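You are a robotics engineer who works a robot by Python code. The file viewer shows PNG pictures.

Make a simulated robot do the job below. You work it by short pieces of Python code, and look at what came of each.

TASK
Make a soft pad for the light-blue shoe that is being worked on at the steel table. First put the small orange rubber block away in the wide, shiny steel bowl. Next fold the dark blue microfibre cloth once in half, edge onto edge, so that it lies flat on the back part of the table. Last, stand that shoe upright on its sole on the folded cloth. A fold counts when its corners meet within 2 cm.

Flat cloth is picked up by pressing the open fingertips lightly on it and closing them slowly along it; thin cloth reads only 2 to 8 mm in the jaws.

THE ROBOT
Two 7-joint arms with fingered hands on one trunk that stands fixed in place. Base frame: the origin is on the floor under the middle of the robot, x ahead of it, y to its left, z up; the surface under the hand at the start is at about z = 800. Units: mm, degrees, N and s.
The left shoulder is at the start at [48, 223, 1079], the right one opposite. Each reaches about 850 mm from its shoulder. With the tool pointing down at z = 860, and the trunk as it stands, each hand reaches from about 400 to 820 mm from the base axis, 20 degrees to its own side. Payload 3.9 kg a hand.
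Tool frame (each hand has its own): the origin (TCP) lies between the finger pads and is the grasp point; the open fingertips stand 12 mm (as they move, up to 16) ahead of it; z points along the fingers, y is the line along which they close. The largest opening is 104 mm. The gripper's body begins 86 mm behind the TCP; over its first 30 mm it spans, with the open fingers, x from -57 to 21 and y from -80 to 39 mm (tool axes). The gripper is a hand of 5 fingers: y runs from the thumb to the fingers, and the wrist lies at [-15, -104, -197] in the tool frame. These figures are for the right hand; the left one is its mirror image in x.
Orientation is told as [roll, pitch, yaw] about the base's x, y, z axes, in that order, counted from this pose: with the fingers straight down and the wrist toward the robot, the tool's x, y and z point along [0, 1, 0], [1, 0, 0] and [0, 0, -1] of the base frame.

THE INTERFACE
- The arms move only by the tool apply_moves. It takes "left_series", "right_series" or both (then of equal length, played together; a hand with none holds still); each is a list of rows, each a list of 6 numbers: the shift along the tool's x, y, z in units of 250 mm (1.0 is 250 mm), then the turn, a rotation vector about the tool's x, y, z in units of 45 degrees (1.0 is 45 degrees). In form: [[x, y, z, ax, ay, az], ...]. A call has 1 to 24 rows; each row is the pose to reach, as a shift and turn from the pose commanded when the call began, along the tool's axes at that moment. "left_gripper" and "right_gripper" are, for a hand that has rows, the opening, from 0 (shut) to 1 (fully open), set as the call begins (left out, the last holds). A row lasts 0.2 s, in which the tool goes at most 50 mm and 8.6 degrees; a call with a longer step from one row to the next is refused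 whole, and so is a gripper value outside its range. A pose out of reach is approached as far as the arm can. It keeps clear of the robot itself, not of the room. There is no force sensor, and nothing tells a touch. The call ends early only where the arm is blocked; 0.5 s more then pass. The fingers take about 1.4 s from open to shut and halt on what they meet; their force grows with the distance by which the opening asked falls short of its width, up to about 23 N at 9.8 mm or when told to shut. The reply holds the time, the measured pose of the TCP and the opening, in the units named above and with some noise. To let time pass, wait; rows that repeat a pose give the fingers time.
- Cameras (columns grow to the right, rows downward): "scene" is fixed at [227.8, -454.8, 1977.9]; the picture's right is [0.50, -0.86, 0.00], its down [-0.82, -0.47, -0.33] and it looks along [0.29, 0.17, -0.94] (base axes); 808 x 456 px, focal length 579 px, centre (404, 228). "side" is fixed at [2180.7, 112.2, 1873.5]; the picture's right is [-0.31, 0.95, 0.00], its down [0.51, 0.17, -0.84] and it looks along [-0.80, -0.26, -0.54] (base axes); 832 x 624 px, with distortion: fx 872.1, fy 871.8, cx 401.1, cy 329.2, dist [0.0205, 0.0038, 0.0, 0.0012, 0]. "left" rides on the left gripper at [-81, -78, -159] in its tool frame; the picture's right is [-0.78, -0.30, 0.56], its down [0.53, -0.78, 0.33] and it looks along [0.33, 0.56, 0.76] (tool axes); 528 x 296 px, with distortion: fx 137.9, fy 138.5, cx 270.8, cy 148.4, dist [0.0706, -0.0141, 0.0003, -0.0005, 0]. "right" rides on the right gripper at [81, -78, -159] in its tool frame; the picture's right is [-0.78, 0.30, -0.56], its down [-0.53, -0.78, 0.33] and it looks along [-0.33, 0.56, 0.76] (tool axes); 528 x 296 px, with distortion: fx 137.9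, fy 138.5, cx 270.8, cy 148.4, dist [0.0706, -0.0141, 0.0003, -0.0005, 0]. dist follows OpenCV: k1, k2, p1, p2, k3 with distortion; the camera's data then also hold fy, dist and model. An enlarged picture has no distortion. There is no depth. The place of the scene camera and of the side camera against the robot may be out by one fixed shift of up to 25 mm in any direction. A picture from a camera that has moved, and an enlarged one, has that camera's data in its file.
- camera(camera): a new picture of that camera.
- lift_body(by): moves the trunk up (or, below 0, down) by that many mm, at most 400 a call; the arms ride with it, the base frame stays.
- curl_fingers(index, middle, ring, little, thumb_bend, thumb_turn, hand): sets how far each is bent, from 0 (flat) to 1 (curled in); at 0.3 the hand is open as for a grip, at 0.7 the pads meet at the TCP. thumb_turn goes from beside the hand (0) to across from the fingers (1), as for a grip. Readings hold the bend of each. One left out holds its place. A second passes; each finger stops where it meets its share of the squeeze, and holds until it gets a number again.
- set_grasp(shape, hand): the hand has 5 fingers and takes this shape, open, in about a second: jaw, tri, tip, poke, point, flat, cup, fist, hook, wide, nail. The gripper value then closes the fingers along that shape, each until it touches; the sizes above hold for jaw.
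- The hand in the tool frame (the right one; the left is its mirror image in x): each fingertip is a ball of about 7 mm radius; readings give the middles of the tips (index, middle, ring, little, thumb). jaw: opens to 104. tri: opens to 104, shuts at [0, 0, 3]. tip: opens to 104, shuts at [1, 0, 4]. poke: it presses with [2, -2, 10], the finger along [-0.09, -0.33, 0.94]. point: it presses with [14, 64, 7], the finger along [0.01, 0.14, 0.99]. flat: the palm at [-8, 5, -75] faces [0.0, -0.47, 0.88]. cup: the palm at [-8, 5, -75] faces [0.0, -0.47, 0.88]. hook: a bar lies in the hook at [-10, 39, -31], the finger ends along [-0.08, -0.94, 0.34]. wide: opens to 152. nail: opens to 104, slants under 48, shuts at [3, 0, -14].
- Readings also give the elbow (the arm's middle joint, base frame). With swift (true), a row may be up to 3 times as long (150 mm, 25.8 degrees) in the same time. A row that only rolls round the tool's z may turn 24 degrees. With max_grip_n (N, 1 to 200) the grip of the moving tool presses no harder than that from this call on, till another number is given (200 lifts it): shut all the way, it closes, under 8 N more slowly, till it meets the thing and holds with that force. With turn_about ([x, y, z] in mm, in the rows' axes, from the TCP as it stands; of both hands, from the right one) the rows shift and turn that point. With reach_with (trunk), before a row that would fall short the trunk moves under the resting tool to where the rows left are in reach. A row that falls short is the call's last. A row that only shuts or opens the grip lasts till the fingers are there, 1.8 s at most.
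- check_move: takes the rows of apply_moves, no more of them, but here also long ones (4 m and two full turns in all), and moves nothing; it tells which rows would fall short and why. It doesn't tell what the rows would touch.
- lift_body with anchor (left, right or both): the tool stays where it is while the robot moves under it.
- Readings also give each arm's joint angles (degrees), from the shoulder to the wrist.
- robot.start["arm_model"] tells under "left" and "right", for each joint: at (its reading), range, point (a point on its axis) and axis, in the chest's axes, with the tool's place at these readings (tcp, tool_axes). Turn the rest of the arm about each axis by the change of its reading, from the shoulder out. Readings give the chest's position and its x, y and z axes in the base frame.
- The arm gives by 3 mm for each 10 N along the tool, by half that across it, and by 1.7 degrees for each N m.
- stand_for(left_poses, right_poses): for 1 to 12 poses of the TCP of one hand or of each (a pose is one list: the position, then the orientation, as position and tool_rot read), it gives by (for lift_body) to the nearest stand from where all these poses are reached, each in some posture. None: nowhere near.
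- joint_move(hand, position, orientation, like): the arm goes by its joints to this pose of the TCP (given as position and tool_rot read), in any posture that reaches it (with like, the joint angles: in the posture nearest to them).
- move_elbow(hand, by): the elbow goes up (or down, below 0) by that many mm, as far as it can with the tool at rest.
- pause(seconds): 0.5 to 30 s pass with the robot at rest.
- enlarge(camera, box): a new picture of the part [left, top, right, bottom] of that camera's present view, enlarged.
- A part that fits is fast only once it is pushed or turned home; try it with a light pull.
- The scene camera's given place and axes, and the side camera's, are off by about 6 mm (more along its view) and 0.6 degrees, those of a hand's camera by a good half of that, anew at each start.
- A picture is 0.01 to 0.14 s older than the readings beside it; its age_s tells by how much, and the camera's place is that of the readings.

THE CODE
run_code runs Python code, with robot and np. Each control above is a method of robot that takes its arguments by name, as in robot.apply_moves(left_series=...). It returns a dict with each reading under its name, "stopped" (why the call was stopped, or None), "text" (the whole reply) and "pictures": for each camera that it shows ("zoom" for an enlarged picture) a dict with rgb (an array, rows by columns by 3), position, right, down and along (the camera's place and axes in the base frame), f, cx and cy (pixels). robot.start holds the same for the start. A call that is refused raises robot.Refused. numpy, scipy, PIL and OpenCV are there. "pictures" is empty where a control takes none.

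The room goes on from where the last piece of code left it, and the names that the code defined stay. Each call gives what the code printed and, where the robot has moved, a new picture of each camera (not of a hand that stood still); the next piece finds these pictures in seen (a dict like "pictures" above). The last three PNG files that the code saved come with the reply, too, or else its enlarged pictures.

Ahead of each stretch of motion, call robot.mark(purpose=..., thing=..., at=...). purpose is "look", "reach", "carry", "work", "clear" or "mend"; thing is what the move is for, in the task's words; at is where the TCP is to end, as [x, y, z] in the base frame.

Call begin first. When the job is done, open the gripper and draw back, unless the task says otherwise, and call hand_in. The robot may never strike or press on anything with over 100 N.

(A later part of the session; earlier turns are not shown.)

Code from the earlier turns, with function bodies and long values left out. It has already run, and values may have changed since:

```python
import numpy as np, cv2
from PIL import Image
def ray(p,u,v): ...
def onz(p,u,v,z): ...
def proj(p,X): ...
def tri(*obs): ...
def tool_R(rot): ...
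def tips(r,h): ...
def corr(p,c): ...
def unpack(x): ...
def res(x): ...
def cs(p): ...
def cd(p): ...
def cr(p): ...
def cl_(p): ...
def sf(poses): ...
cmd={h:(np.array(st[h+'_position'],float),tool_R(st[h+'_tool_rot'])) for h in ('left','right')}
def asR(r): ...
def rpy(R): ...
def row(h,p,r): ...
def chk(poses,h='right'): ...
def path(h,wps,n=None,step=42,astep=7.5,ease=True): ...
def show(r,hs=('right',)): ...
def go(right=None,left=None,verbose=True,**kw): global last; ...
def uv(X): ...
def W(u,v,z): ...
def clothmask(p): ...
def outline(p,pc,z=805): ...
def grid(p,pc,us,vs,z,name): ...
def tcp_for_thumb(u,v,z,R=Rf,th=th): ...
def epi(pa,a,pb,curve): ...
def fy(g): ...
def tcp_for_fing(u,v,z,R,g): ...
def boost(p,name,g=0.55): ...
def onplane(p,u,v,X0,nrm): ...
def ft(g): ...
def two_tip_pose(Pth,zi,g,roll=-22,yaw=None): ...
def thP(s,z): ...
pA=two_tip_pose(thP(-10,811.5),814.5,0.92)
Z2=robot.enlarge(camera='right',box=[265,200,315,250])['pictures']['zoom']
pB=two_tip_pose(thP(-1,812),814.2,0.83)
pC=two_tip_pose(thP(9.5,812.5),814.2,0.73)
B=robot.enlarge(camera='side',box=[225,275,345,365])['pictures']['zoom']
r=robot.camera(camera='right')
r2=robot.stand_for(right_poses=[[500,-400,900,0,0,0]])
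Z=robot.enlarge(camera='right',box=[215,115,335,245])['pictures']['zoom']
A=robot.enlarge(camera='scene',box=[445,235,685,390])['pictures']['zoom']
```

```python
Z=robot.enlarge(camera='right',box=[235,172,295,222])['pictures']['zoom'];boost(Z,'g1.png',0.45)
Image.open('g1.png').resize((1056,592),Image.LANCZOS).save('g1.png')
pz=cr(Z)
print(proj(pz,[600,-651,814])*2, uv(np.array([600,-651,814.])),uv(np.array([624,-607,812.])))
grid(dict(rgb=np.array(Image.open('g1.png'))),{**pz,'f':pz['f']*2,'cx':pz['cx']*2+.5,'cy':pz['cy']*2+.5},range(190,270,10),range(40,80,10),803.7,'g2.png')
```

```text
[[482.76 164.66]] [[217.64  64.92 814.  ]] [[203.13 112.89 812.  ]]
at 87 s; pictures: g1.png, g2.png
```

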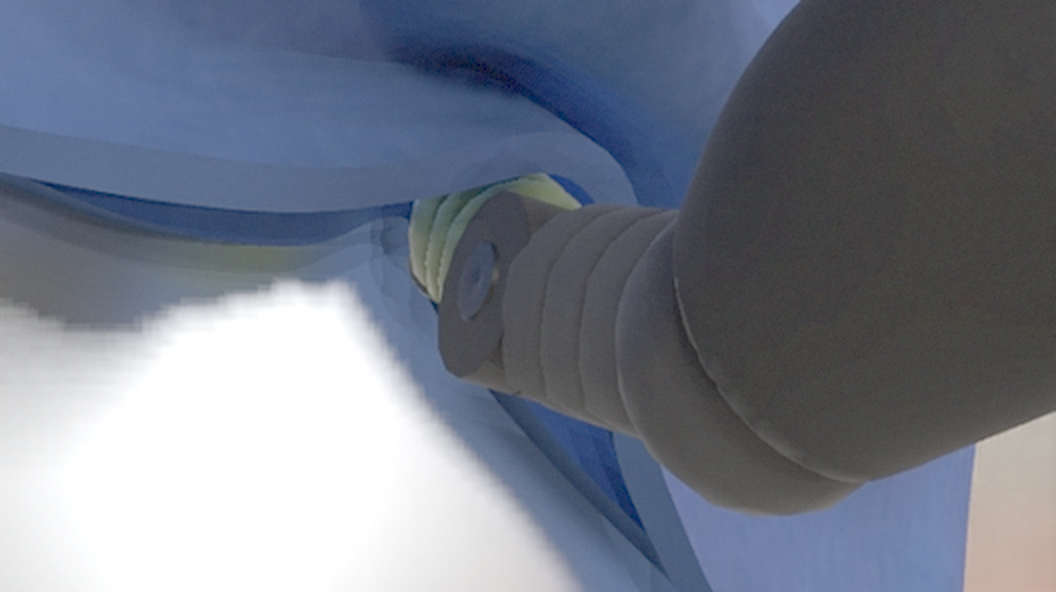

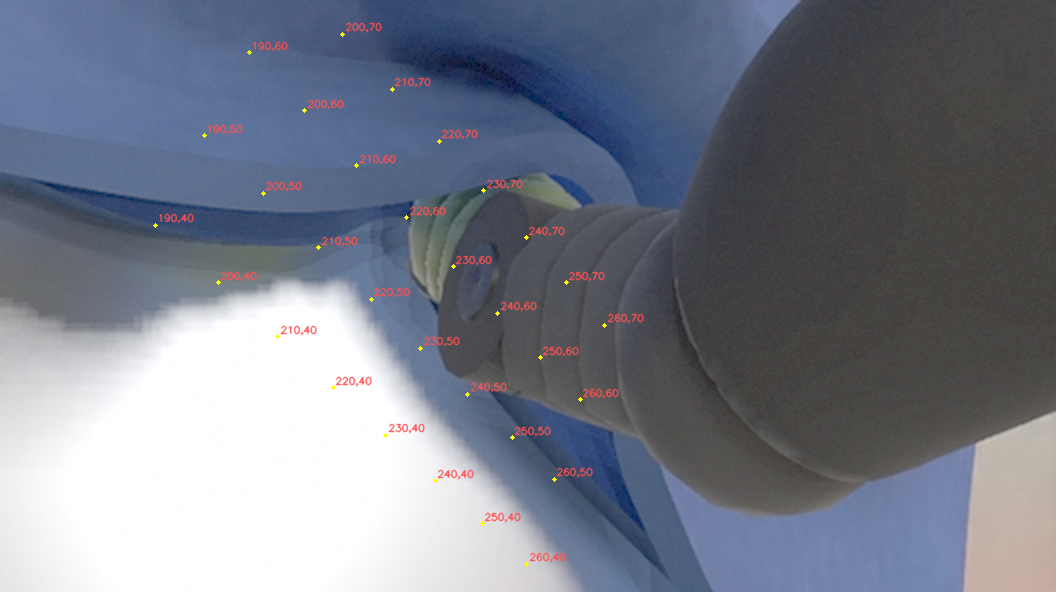

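```python
def centre_pose(s_mid,zt,zi,g):
    span=ft(g)[0][1]-ft(g)[1][1]
    return two_tip_pose(thP(s_mid-span/2,zt),zi,g)
smid=56.0
robot.mark(purpose='work',thing='top layer of the folded dark blue microfibre cloth',at=[float(a) for a in centre_pose(smid,808.3,813.8,0.93)[0]])
p1=centre_pose(smid+1,808.3,813.8,0.35);print(uv(p1[0]),rpy(p1[1]))
r=go(right=[p1]);print(uv(tips(r,'right')))
Z=robot.enlarge(camera='right',box=[235,172,295,222])['pictures']['zoom'];boost(Z,'g1.png',0.45)
Image.open('g1.png').resize((1056,592),Image.LANCZOS).save('g1.png')
```

```text
[[213.28  89.15 815.56]] [-22.   -10.12  52.31]
t 88.0 stopped None
right pos [612.9, -631.0, 817.5] rot [-22.0, -10.3, 52.2] w 36.7 | cmd [ 614.21 -630.9   815.56] [-22.   -10.12  52.31]
  bend [0.56, 0.56, 0.97, 0.98, 0.56, 1.0] joints [103.6, 66.6, -72.5, 33.3, 124.5, -74.1, -96.3] elbow [241.9, -514.5, 953.8]
[[203.26 113.2  815.04]
 [218.85 114.54 821.98]
 [216.3   70.32 878.37]
 [224.82  68.55 887.58]
 [218.22  64.22 810.7 ]]
at 88 s; pictures: scene, right, side, g1.png
```

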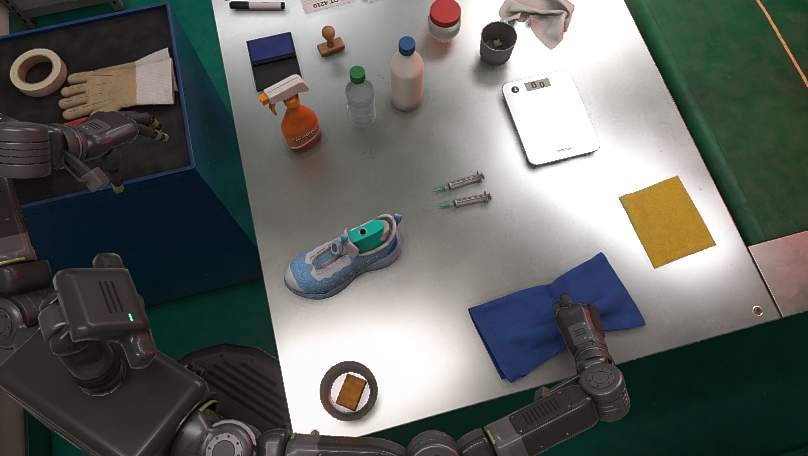

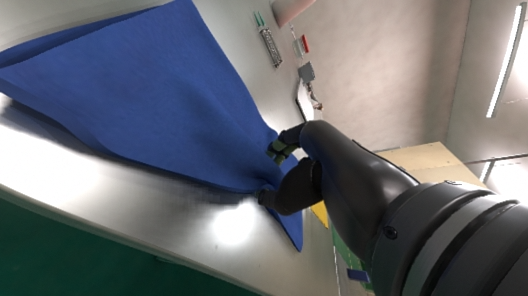

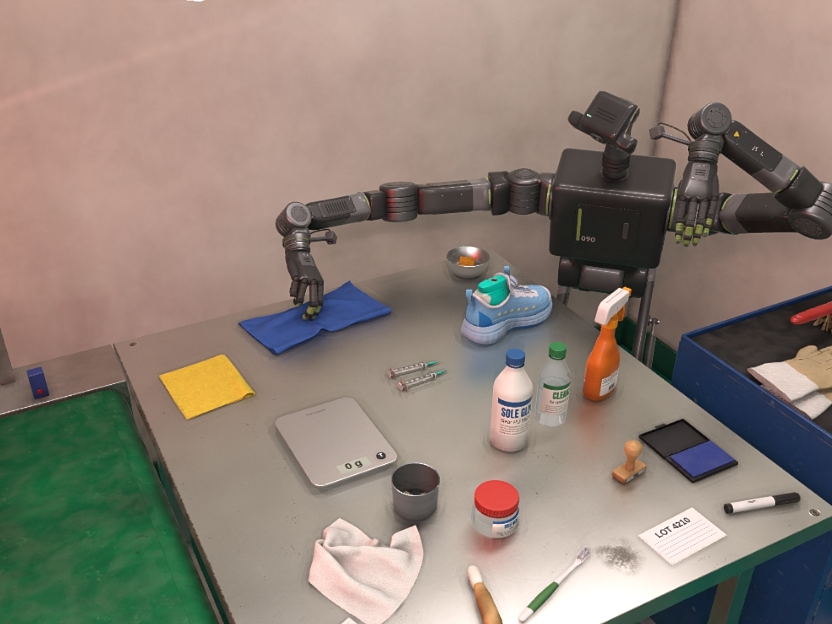

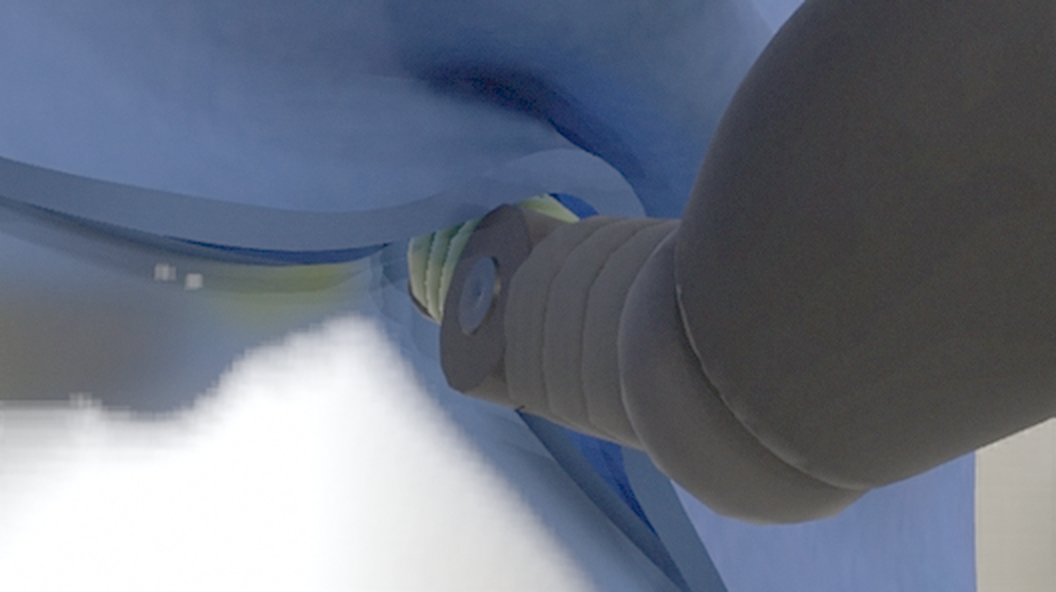

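```python
pr=[centre_pose(smid+1,808.3,813.2,g) for g in (0.5,0.65,0.8,0.93,0.93)]
r=go(right=pr,right_gripper=0.93);print(uv(tips(r,'right')))
Z=robot.enlarge(camera='right',box=[195,165,315,255])['pictures']['zoom'];boost(Z,'g1.png',0.5)
Image.open('g1.png').resize((1056,592),Image.LANCZOS).save('g1.png')
B=robot.enlarge(camera='side',box=[220,260,410,385])['pictures']['zoom'];boost(B,'g2.png',0.8)
A=robot.enlarge(camera='scene',box=[445,235,685,390])['pictures']['zoom'];boost(A,'g3.png',0.7)
```

```text
t 89.6 stopped None
right pos [613.3, -630.8, 815.6] rot [-21.8, -5.1, 52.4] w 95.6 | cmd [ 614.98 -630.7   814.7 ] [-22.    -5.01  52.31]
  bend [0.33, 0.33, 0.95, 0.96, 0.33, 1.0] joints [105.9, 65.8, -74.6, 34.7, 119.1, -74.1, -94.0] elbow [247.0, -513.8, 962.0]
[[199.86 139.51 812.26]
 [214.96 144.2  819.3 ]
 [216.52  75.71 875.51]
 [224.24  75.6  886.26]
 [219.37  28.25 809.36]]
at 91 s; pictures: scene, right, side, g1.png, g2.png, g3.png
```

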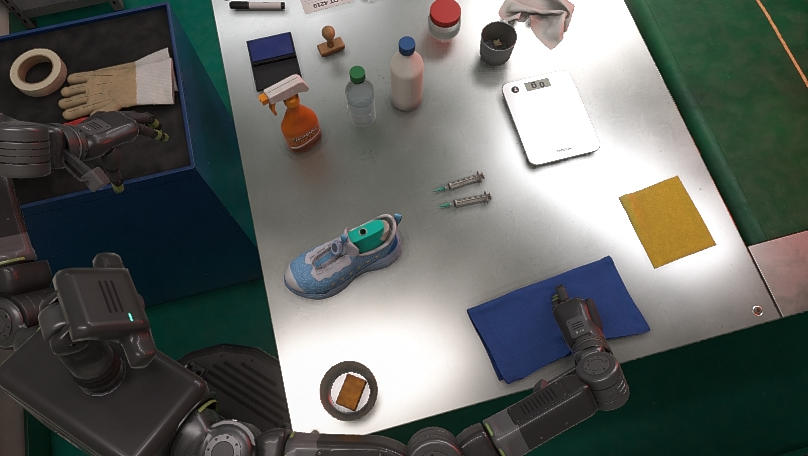

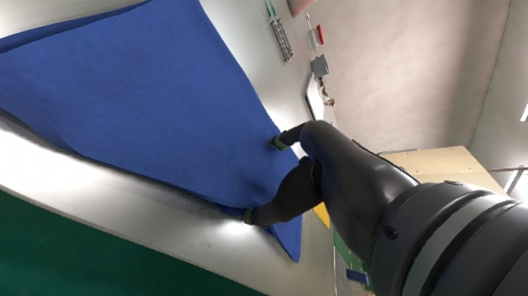

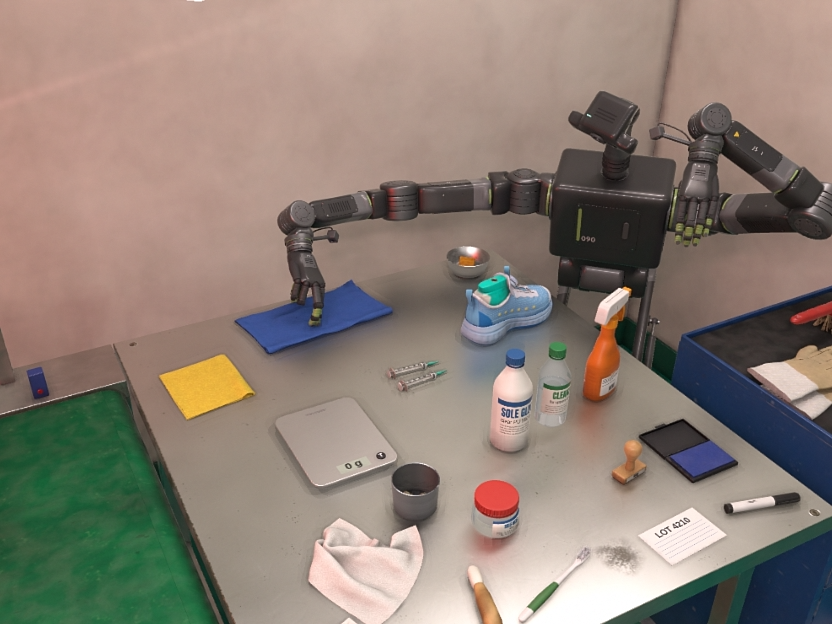

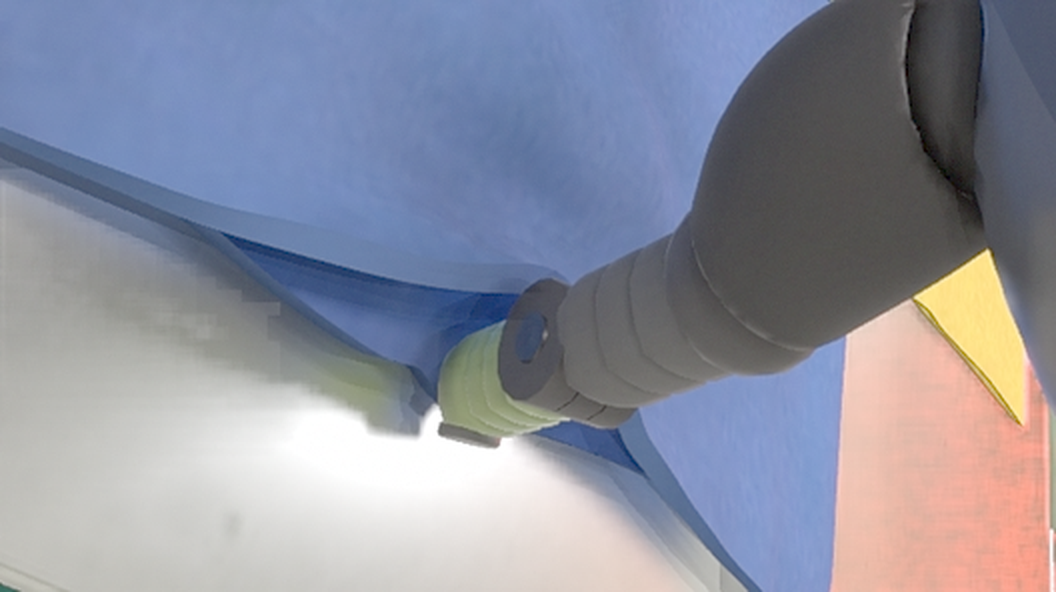

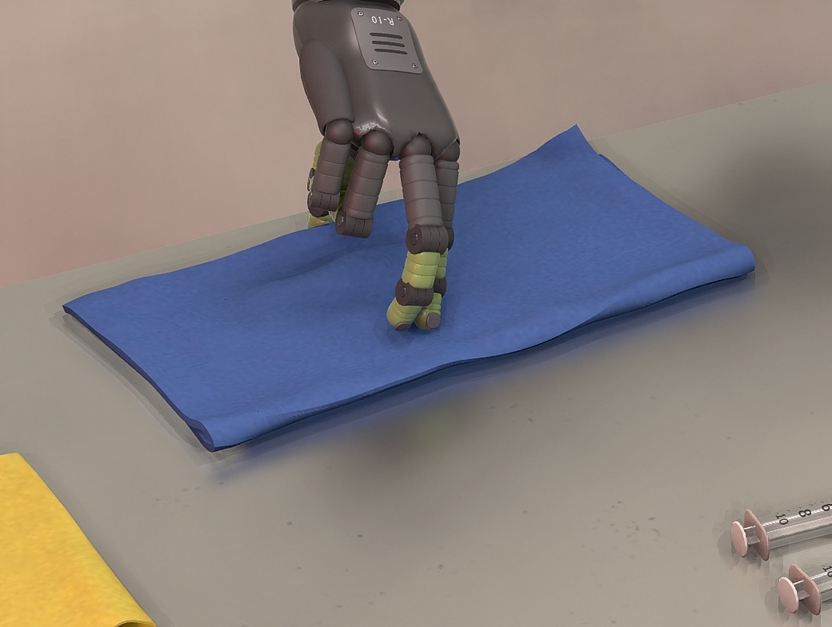

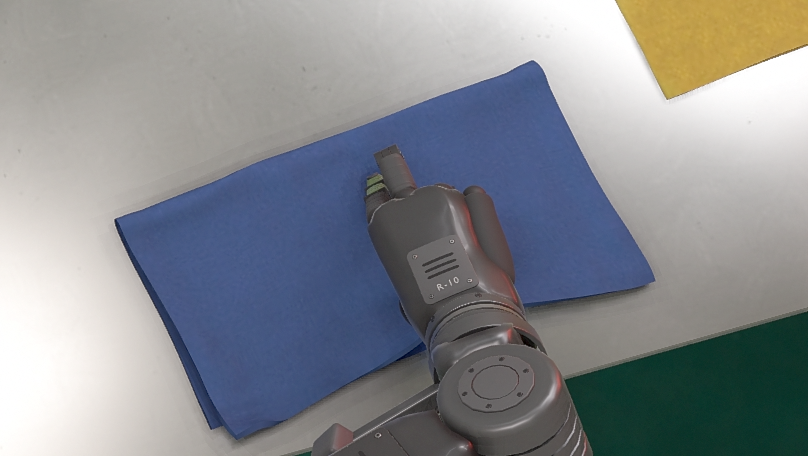

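```python
tf=uv(tri((cs(A),655,281),(cd(B),63,305))[0])[0];ff=uv(onz(cs(A),533,60,808))[0]
print('topFar',tf,'fold',ff,'extent',np.linalg.norm((tf-ff)[:2]))
tn=uv(tri((cs(A),238,439),(cd(B),576,124))[0])[0];bn=uv(onz(cs(A),213,429,803))[0];fn=uv(onz(cs(A),114,219,808))[0]
print('topNear',tn,'botNear',bn,uv(onz(cd(B),598,153,804.5)),'fold',fn,'lower extent',np.linalg.norm((bn-fn)[:2]))
print('fold line',[uv(onz(cs(A),*q,806))[0,:2] for q in [(114,219),(200,187),(270,158),(330,137),(400,110),(470,84),(533,60)]])
A5=robot.enlarge(camera='scene',box=[460,325,590,398])['pictures']['zoom'];boost(A5,'g1.png',0.6)
B7=robot.enlarge(camera='side',box=[228,312,288,357])['pictures']['zoom'];boost(B7,'g2.png',0.6)
Z=robot.enlarge(camera='right',box=[0,10,160,170])['pictures']['zoom'];boost(Z,'g3.png',0.6)
```

```text
topFar [364.72  28.25 807.35] fold [342.24 197.24 808.  ] extent 170.4763511053896
topNear [ 52.54  -0.7  823.05] botNear [ 43.07   9.93 803.  ] [[ 41.41   5.97 804.5 ]] fold [ 18.78 161.77 808.  ] lower extent 153.77416575409026
fold line [array([ 19.09, 162.12]), array([ 83.77, 168.8 ]), array([137.71, 176.32]), array([183.53, 180.17]), array([238.1 , 186.45]), array([293.02, 192.09]), array([343.11, 197.65])]
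at 91 s; pictures: g1.png, g2.png, g3.png
```

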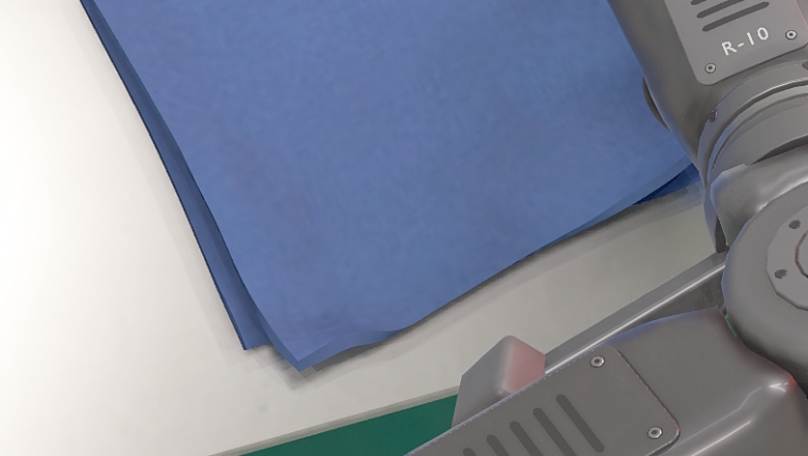

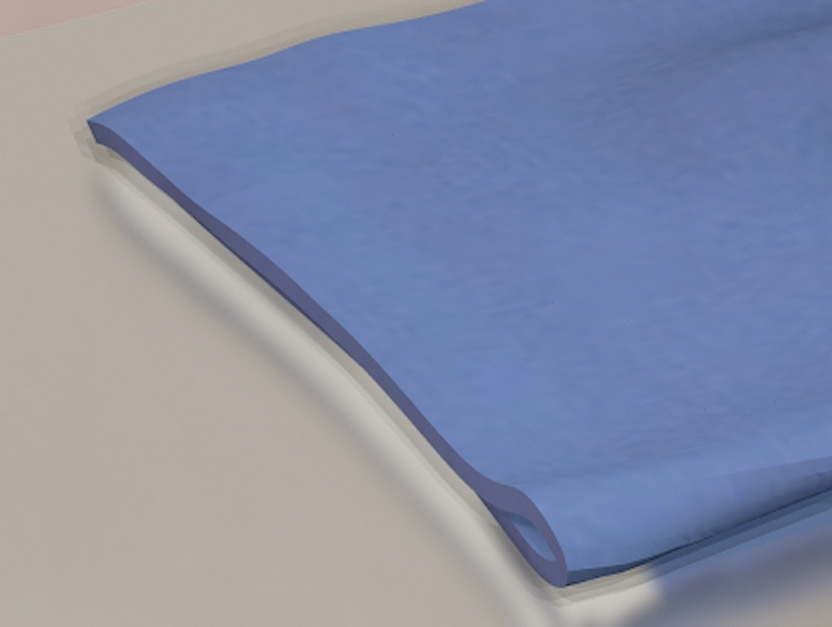

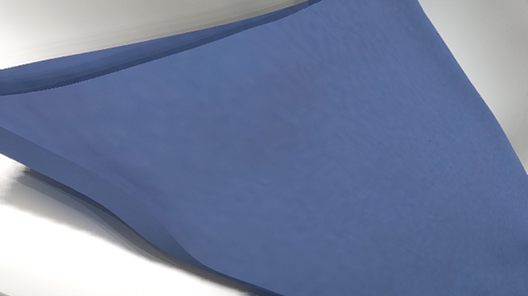

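```python
Z=robot.enlarge(camera='right',box=[205,180,295,250])['pictures']['zoom'];boost(Z,'g1.png',0.45)
Image.open('g1.png').resize((1056,592),Image.LANCZOS).save('g1.png')
pz=cr(Z)
grid(dict(rgb=np.array(Image.open('g1.png'))),{**pz,'f':pz['f']*2,'cx':pz['cx']*2+.5,'cy':pz['cy']*2+.5},range(170,280,20),range(10,60,10),803.7,'g2.png')
print(chk([cmd['right']]))
A=robot.enlarge(camera='scene',box=[580,240,700,345])['pictures']['zoom'];Image.fromarray(A['rgb']).save('g3.png')
```

```text
every row is in reach
right fingertips at the last pose, as now bent (base frame): [[643.0, -585.0, 811.0], [656.0, -593.0, 819.0], [609.0, -642.0, 874.0], [614.0, -648.0, 884.0], [582.0, -671.0, 807.0]]
at 91 s; pictures: scene, side, g1.png, g2.png, g3.png
```

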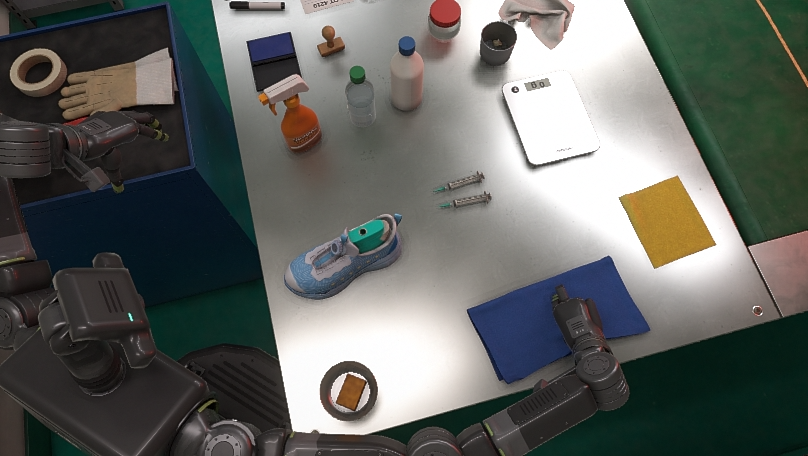

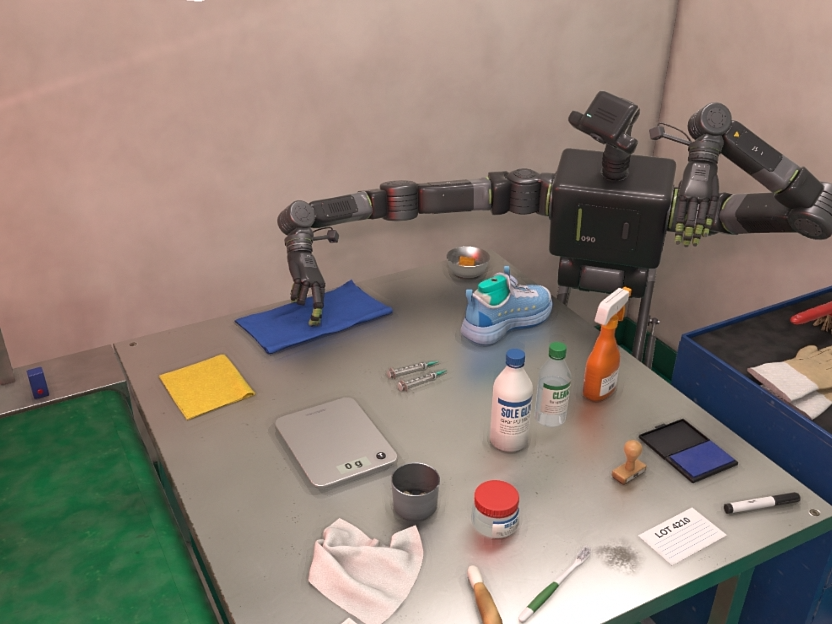

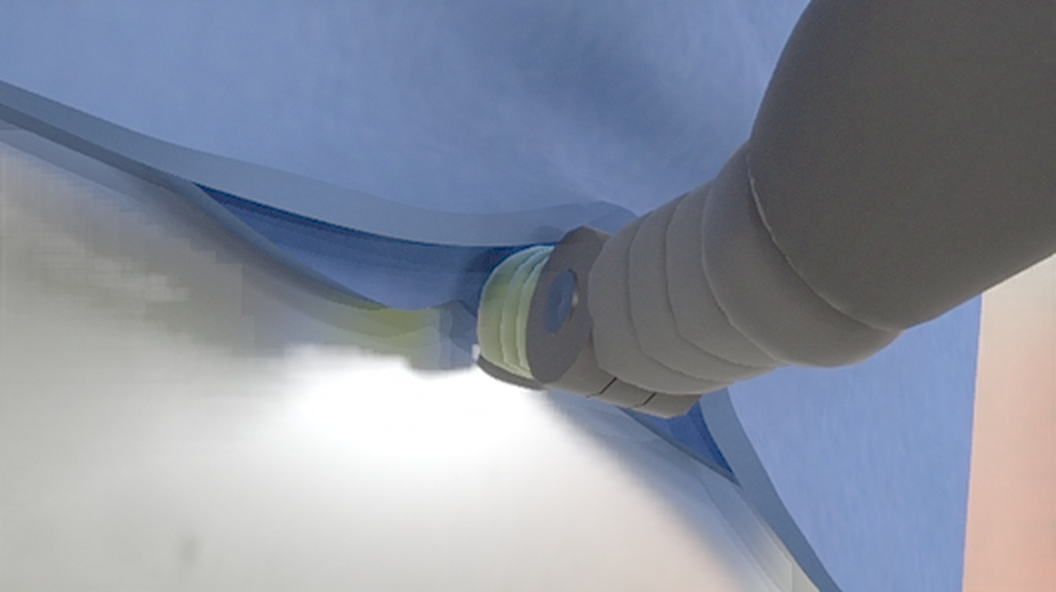

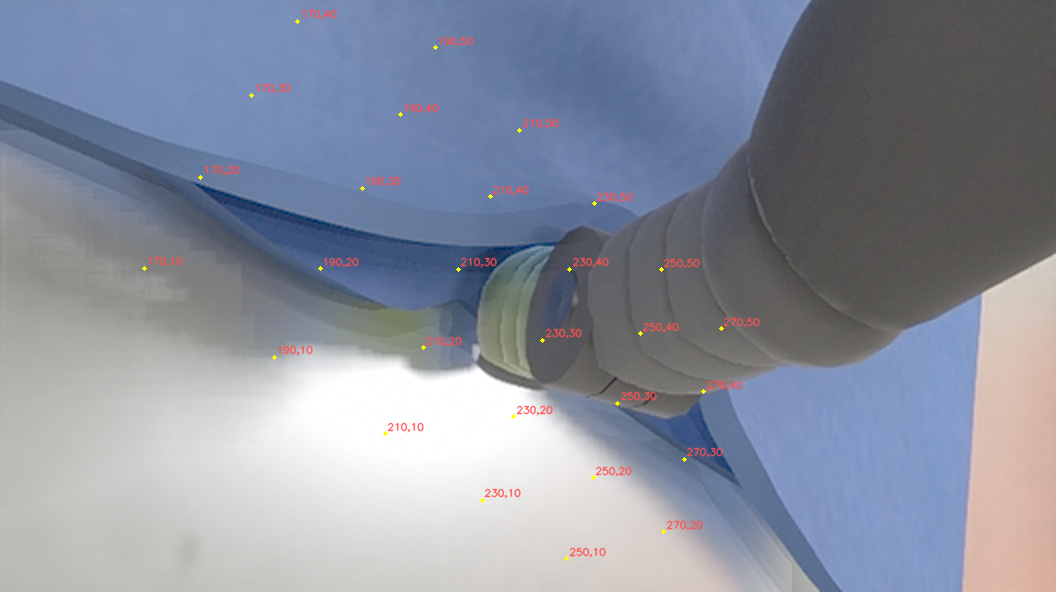

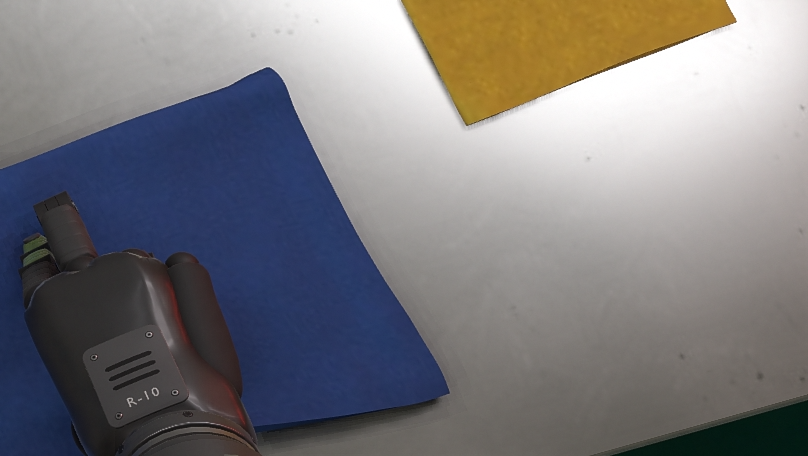

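```python
p,R=cmd['right'];e=rpy(R)
r=go(right=[(p+[0,0,-2.5],tool_R([e[0],e[1]-0.7,e[2]]))]);print(uv(tips(r,'right')))
b=r['right_bend']
r=robot.curl_fingers(hand='right',index=min(b[0],0.31),middle=b[1],thumb_bend=0.27);last=r;show(r);print(uv(tips(r,'right')))
Z=robot.enlarge(camera='right',box=[205,180,295,250])['pictures']['zoom'];boost(Z,'g1.png',0.45)
Image.open('g1.png').resize((1056,592),Image.LANCZOS).save('g1.png')
B=robot.enlarge(camera='side',box=[220,260,410,385])['pictures']['zoom'];boost(B,'g2.png',0.8)
A=robot.enlarge(camera='scene',box=[445,235,685,390])['pictures']['zoom'];boost(A,'g3.png',0.7)
print(chk([cmd['right']]))
```

```text
t 91.9 stopped None
right pos [613.7, -630.7, 816.4] rot [-21.9, -5.3, 52.1] w 89.9 | cmd [ 614.98 -630.7   812.2 ] [-22.    -5.71  52.31]
  bend [0.34, 0.33, 0.95, 0.96, 0.38, 0.98] joints [105.5, 66.0, -74.4, 35.1, 119.3, -73.7, -93.7] elbow [246.6, -515.8, 962.4]
[[200.35 139.95 813.23]
 [215.47 144.53 820.3 ]
 [216.59  75.82 876.27]
 [224.29  75.63 887.02]
 [220.3   37.03 809.95]]
t 93.2 stopped None
right pos [615.5, -629.2, 817.7] rot [-22.1, -5.0, 52.3] w 106.1 | cmd [ 614.98 -630.7   812.2 ] [-22.    -5.71  52.31]
  bend [0.32, 0.33, 0.95, 0.96, 0.29, 0.92] joints [105.8, 65.8, -74.5, 35.2, 119.0, -73.9, -93.7] elbow [245.4, -514.5, 959.7]
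[[200.66 147.64 817.6 ]
 [217.42 147.38 822.3 ]
 [216.58  78.45 877.64]
 [224.24  78.34 888.43]
 [214.5   27.65 809.61]]
every row is in reach
right fingertips at the last pose, as now bent (base frame): [[646.0, -583.0, 813.0], [658.0, -595.0, 818.0], [609.0, -643.0, 871.0], [614.0, -649.0, 882.0], [571.0, -677.0, 803.0]]
at 93 s; pictures: scene, right, side, g1.png, g2.png, g3.png
```

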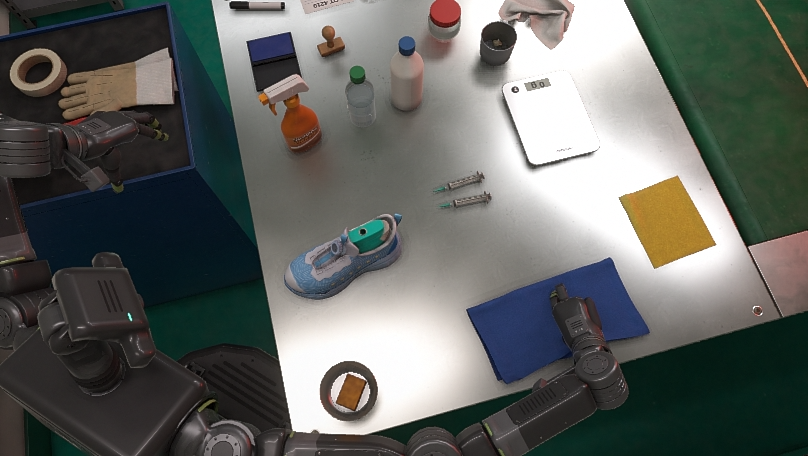

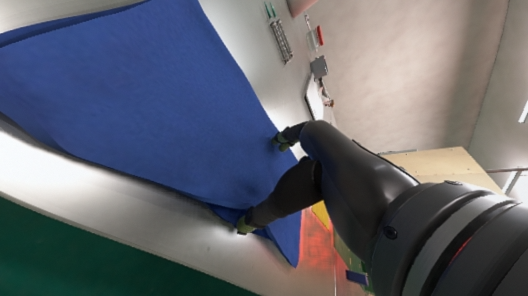

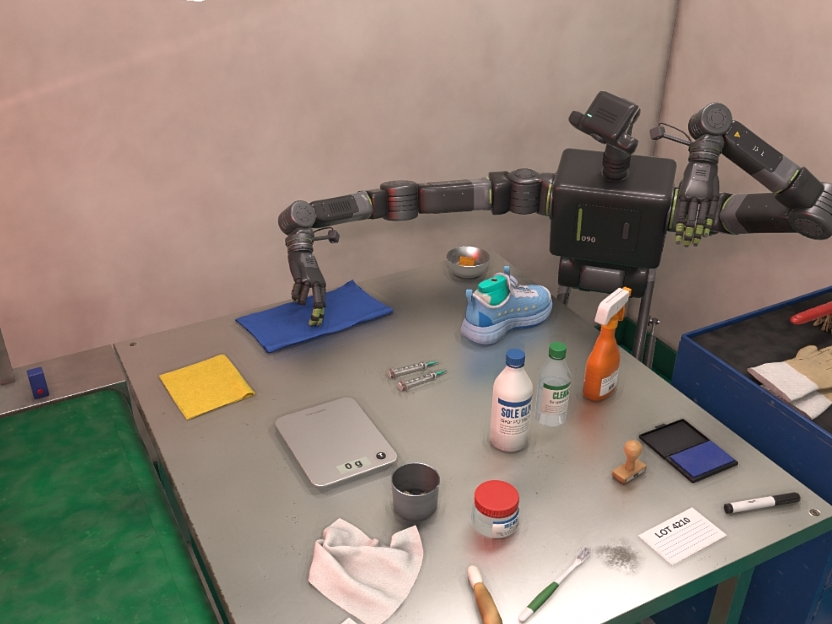

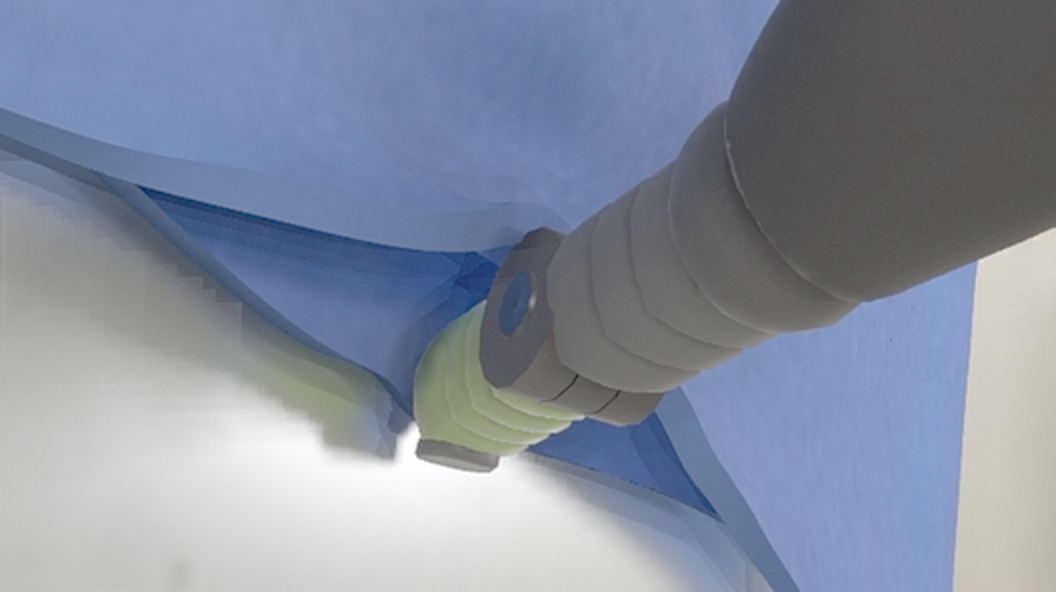

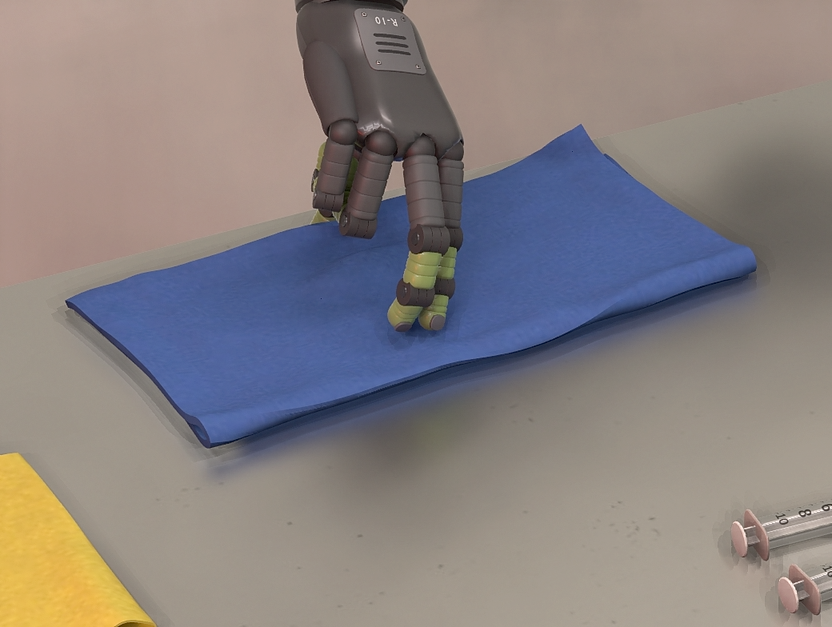

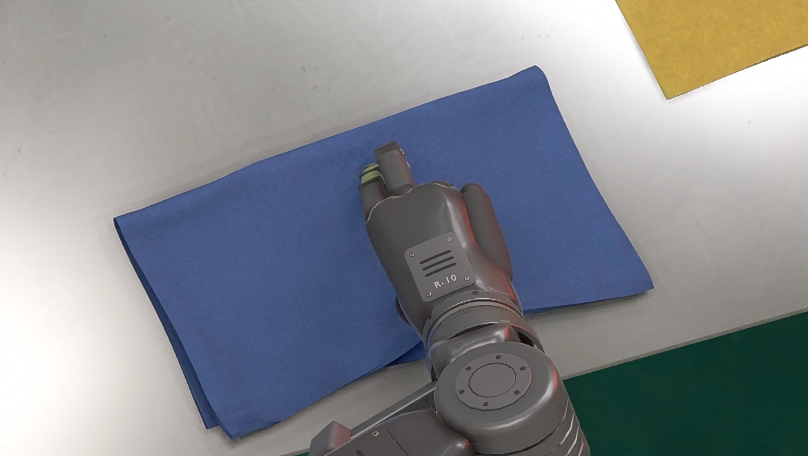

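```python
print(last['right_fingertips'])
r=robot.curl_fingers(hand='right',index=0.42,middle=0.42);last=r;print(r['right_fingertips'],r['right_bend']);print(uv(tips(r,'right')))
def retilt(r,zt,zi):
    """keep the thumb where it is; command heights zt (thumb) and zi (index)"""
    from scipy.optimize import brentq
    F=np.array(r['right_fingertips']);I,T=F[0],F[4]
    p,R=cmd['right'];e=rpy(R);Pth=p+R@T;Pth[2]=zt
    pit=brentq(lambda q:(tool_R([e[0],q,e[2]])@(I-T))[2]-(zi-zt),-30,30)
    R2=tool_R([e[0],pit,e[2]]);return Pth-R2@T,R2
r=go(right=[retilt(r,806.3,808.8)]);print(uv(tips(r,'right')))
```

```text
[[6.2, 57.3, 3.0], [-11.0, 55.2, 4.7], [-24.6, -7.9, -55.7], [-35.7, -8.1, -62.9], [7.5, -63.7, -0.3]]
[[5.7, 44.2, 3.8], [-11.5, 43.1, 3.3], [-24.6, -7.9, -55.7], [-35.7, -8.1, -62.9], [7.5, -63.7, -0.3]] [0.41, 0.41, 0.95, 0.96, 0.3, 0.92]
[[203.1  134.65 815.91]
 [218.93 135.08 822.72]
 [216.51  78.24 877.64]
 [224.17  78.13 888.43]
 [214.43  27.44 809.61]]
t 94.9 stopped None
right pos [616.0, -629.6, 815.5] rot [-22.0, -2.7, 52.5] w 93.4 | cmd [ 615.2  -630.43  812.15] [-22.    -2.99  52.31]
  bend [0.41, 0.41, 0.95, 0.96, 0.3, 0.91] joints [106.7, 65.1, -75.4, 35.1, 116.8, -74.3, -93.2] elbow [250.1, -514.3, 963.2]
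[[203.65 134.79 811.93]
 [219.46 135.56 818.78]
 [217.03  80.95 875.92]
 [224.65  81.29 886.73]
 [214.18  27.44 808.95]]
at 95 s; pictures: scene, right, side
```

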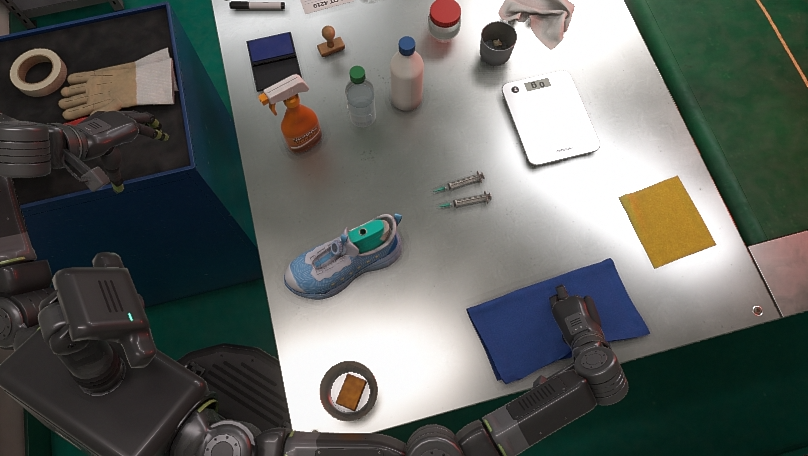

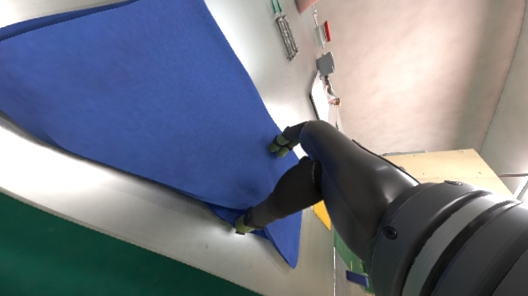

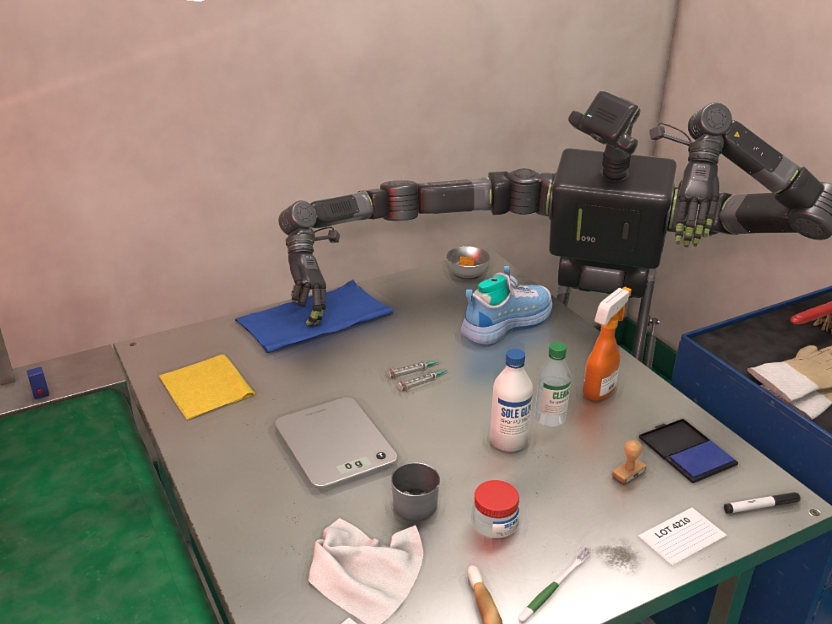

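```python
Abef=robot.enlarge(camera='scene',box=[445,235,685,390])['pictures']['zoom']
r=robot.curl_fingers(hand='right',index=0.30,middle=0.32);last=r;show(r);print(r['right_fingertips']);print(uv(tips(r,'right')))
Z=robot.enlarge(camera='right',box=[205,180,295,250])['pictures']['zoom'];boost(Z,'g1.png',0.45)
Image.open('g1.png').resize((1056,592),Image.LANCZOS).save('g1.png')
B=robot.enlarge(camera='side',box=[220,260,410,385])['pictures']['zoom'];boost(B,'g2.png',0.8)
A=robot.enlarge(camera='scene',box=[445,235,685,390])['pictures']['zoom']
im=(255*(A['rgb']/255.)**0.7).astype(np.uint8).copy()
c=max(cv2.findContours(clothmask(Abef),cv2.RETR_EXTERNAL,cv2.CHAIN_APPROX_NONE)[0],key=cv2.contourArea)
cv2.drawContours(im,[c],-1,(255,255,0),1);Image.fromarray(im).save('g3.png')
```

```text
t 96.2 stopped None
right pos [615.7, -629.9, 815.8] rot [-21.9, -2.8, 52.5] w 102.0 | cmd [ 615.2  -630.43  812.15] [-22.    -2.99  52.31]
  bend [0.34, 0.32, 0.95, 0.96, 0.29, 0.92] joints [106.7, 65.2, -75.4, 35.0, 116.8, -74.3, -93.2] elbow [250.1, -514.3, 963.2]
[[5.6, 52.0, 3.9], [-10.5, 56.6, 4.3], [-24.6, -7.9, -55.7], [-35.7, -8.1, -62.9], [9.0, -63.6, 0.2]]
[[202.7  142.11 812.64]
 [217.05 148.47 818.49]
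 [217.15  80.43 876.2 ]
 [224.79  80.77 887.  ]
 [214.18  27.02 809.15]]
at 96 s; pictures: scene, right, side, g1.png, g2.png, g3.png
```

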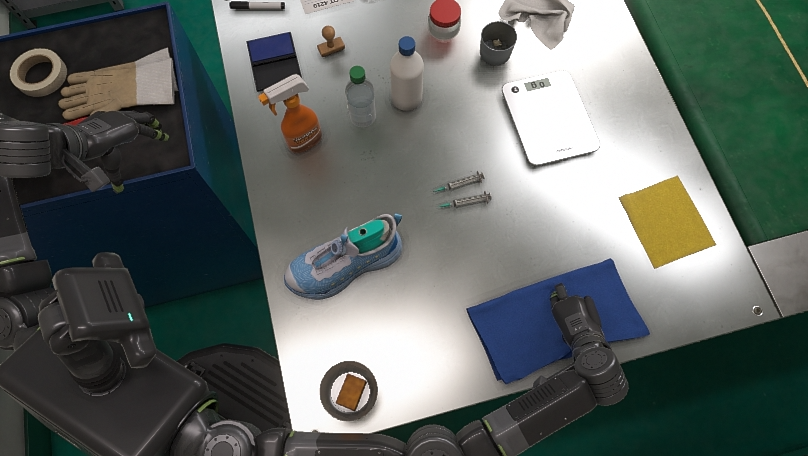

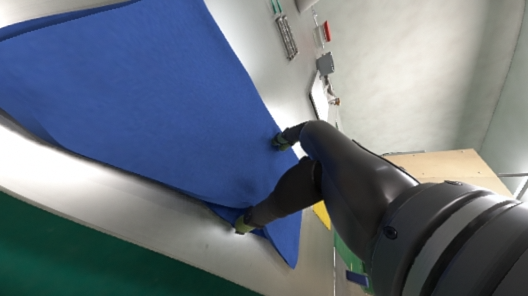

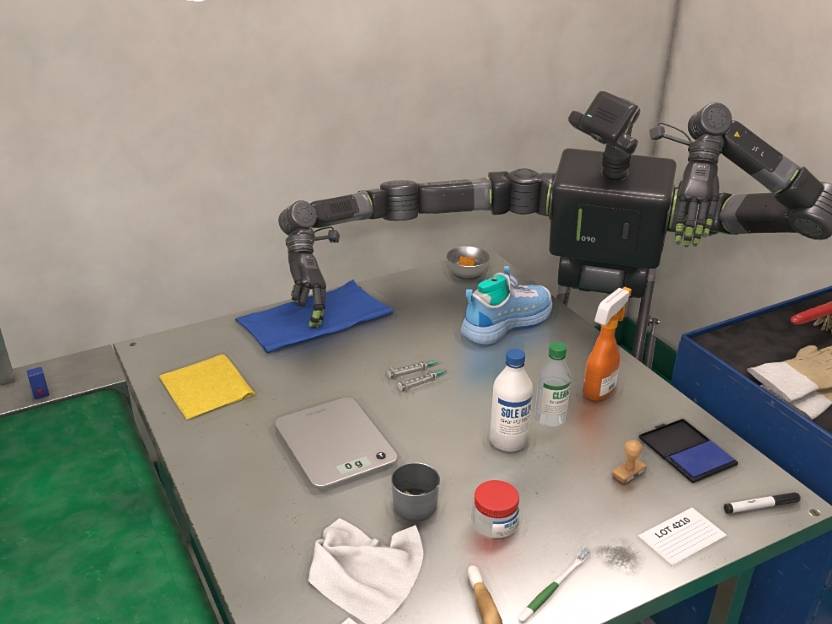

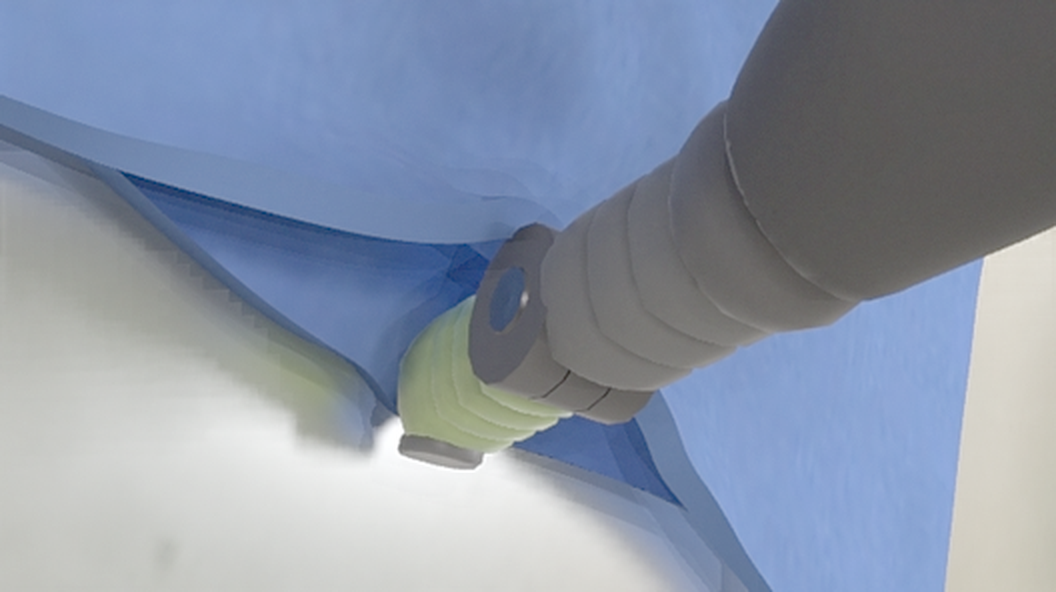

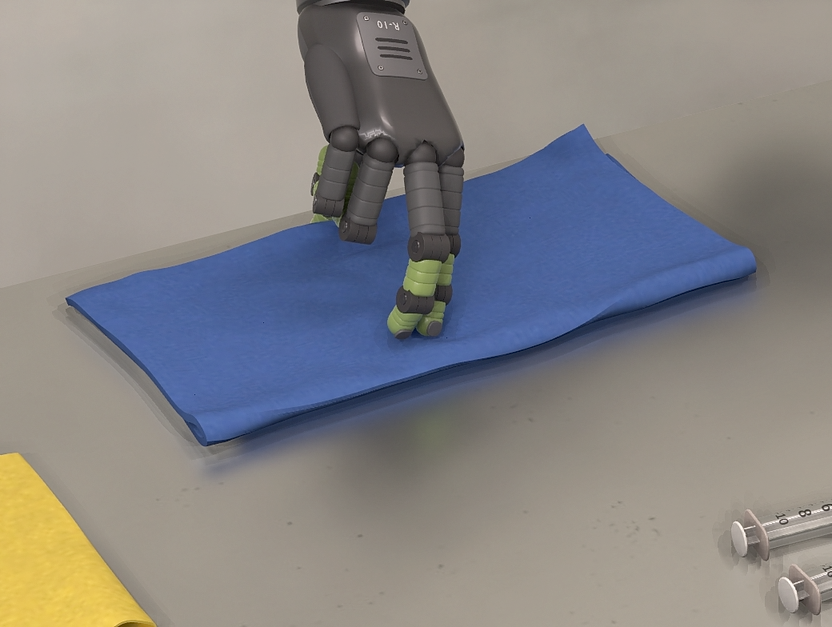

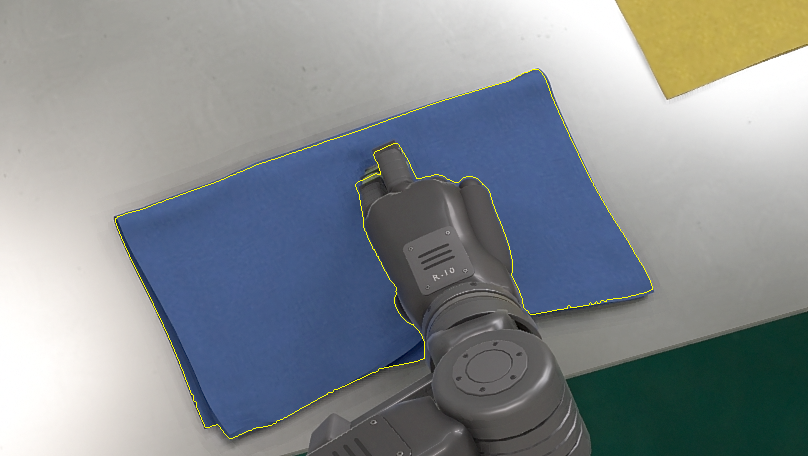

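```python
def hp(p):
    g=cv2.GaussianBlur(p['rgb'][...,2].astype(np.float32),(0,0),1.0);return g-cv2.GaussianBlur(g,(0,0),5)
a0,a1=hp(Abef),hp(A)
for (x,y) in [(330,185),(440,145),(345,240),(300,280),(220,260),(240,360),(500,140),(570,230),(340,330),(385,140)]:
    w=16 if (x,y)!=(385,140) else 7
    t=a0[y-w:y+w,x-w:x+w];s=a1[y-w-14:y+w+14,x-w-14:x+w+14]
    m=cv2.matchTemplate(s,t,cv2.TM_CCOEFF_NORMED);_,mx,_,loc=cv2.minMaxLoc(m)
    print((x,y),'shift px',loc[0]-14,loc[1]-14,'score',round(mx,2))
B4=robot.enlarge(camera='side',box=[290,305,350,350])['pictures']['zoom'];boost(B4,'g1.png',0.7)
```

```text
(330, 185) shift px -1 -3 score 0.58
(440, 145) shift px 0 0 score 0.83
(345, 240) shift px 0 -1 score 0.92
(300, 280) shift px 0 0 score 0.8
(220, 260) shift px 0 0 score 0.89
(240, 360) shift px 0 0 score 0.72
(500, 140) shift px 1 1 score 0.83
(570, 230) shift px 0 1 score 0.8
(340, 330) shift px 0 0 score 0.81
(385, 140) shift px -1 -5 score 0.98
at 96 s; pictures: g1.png
```

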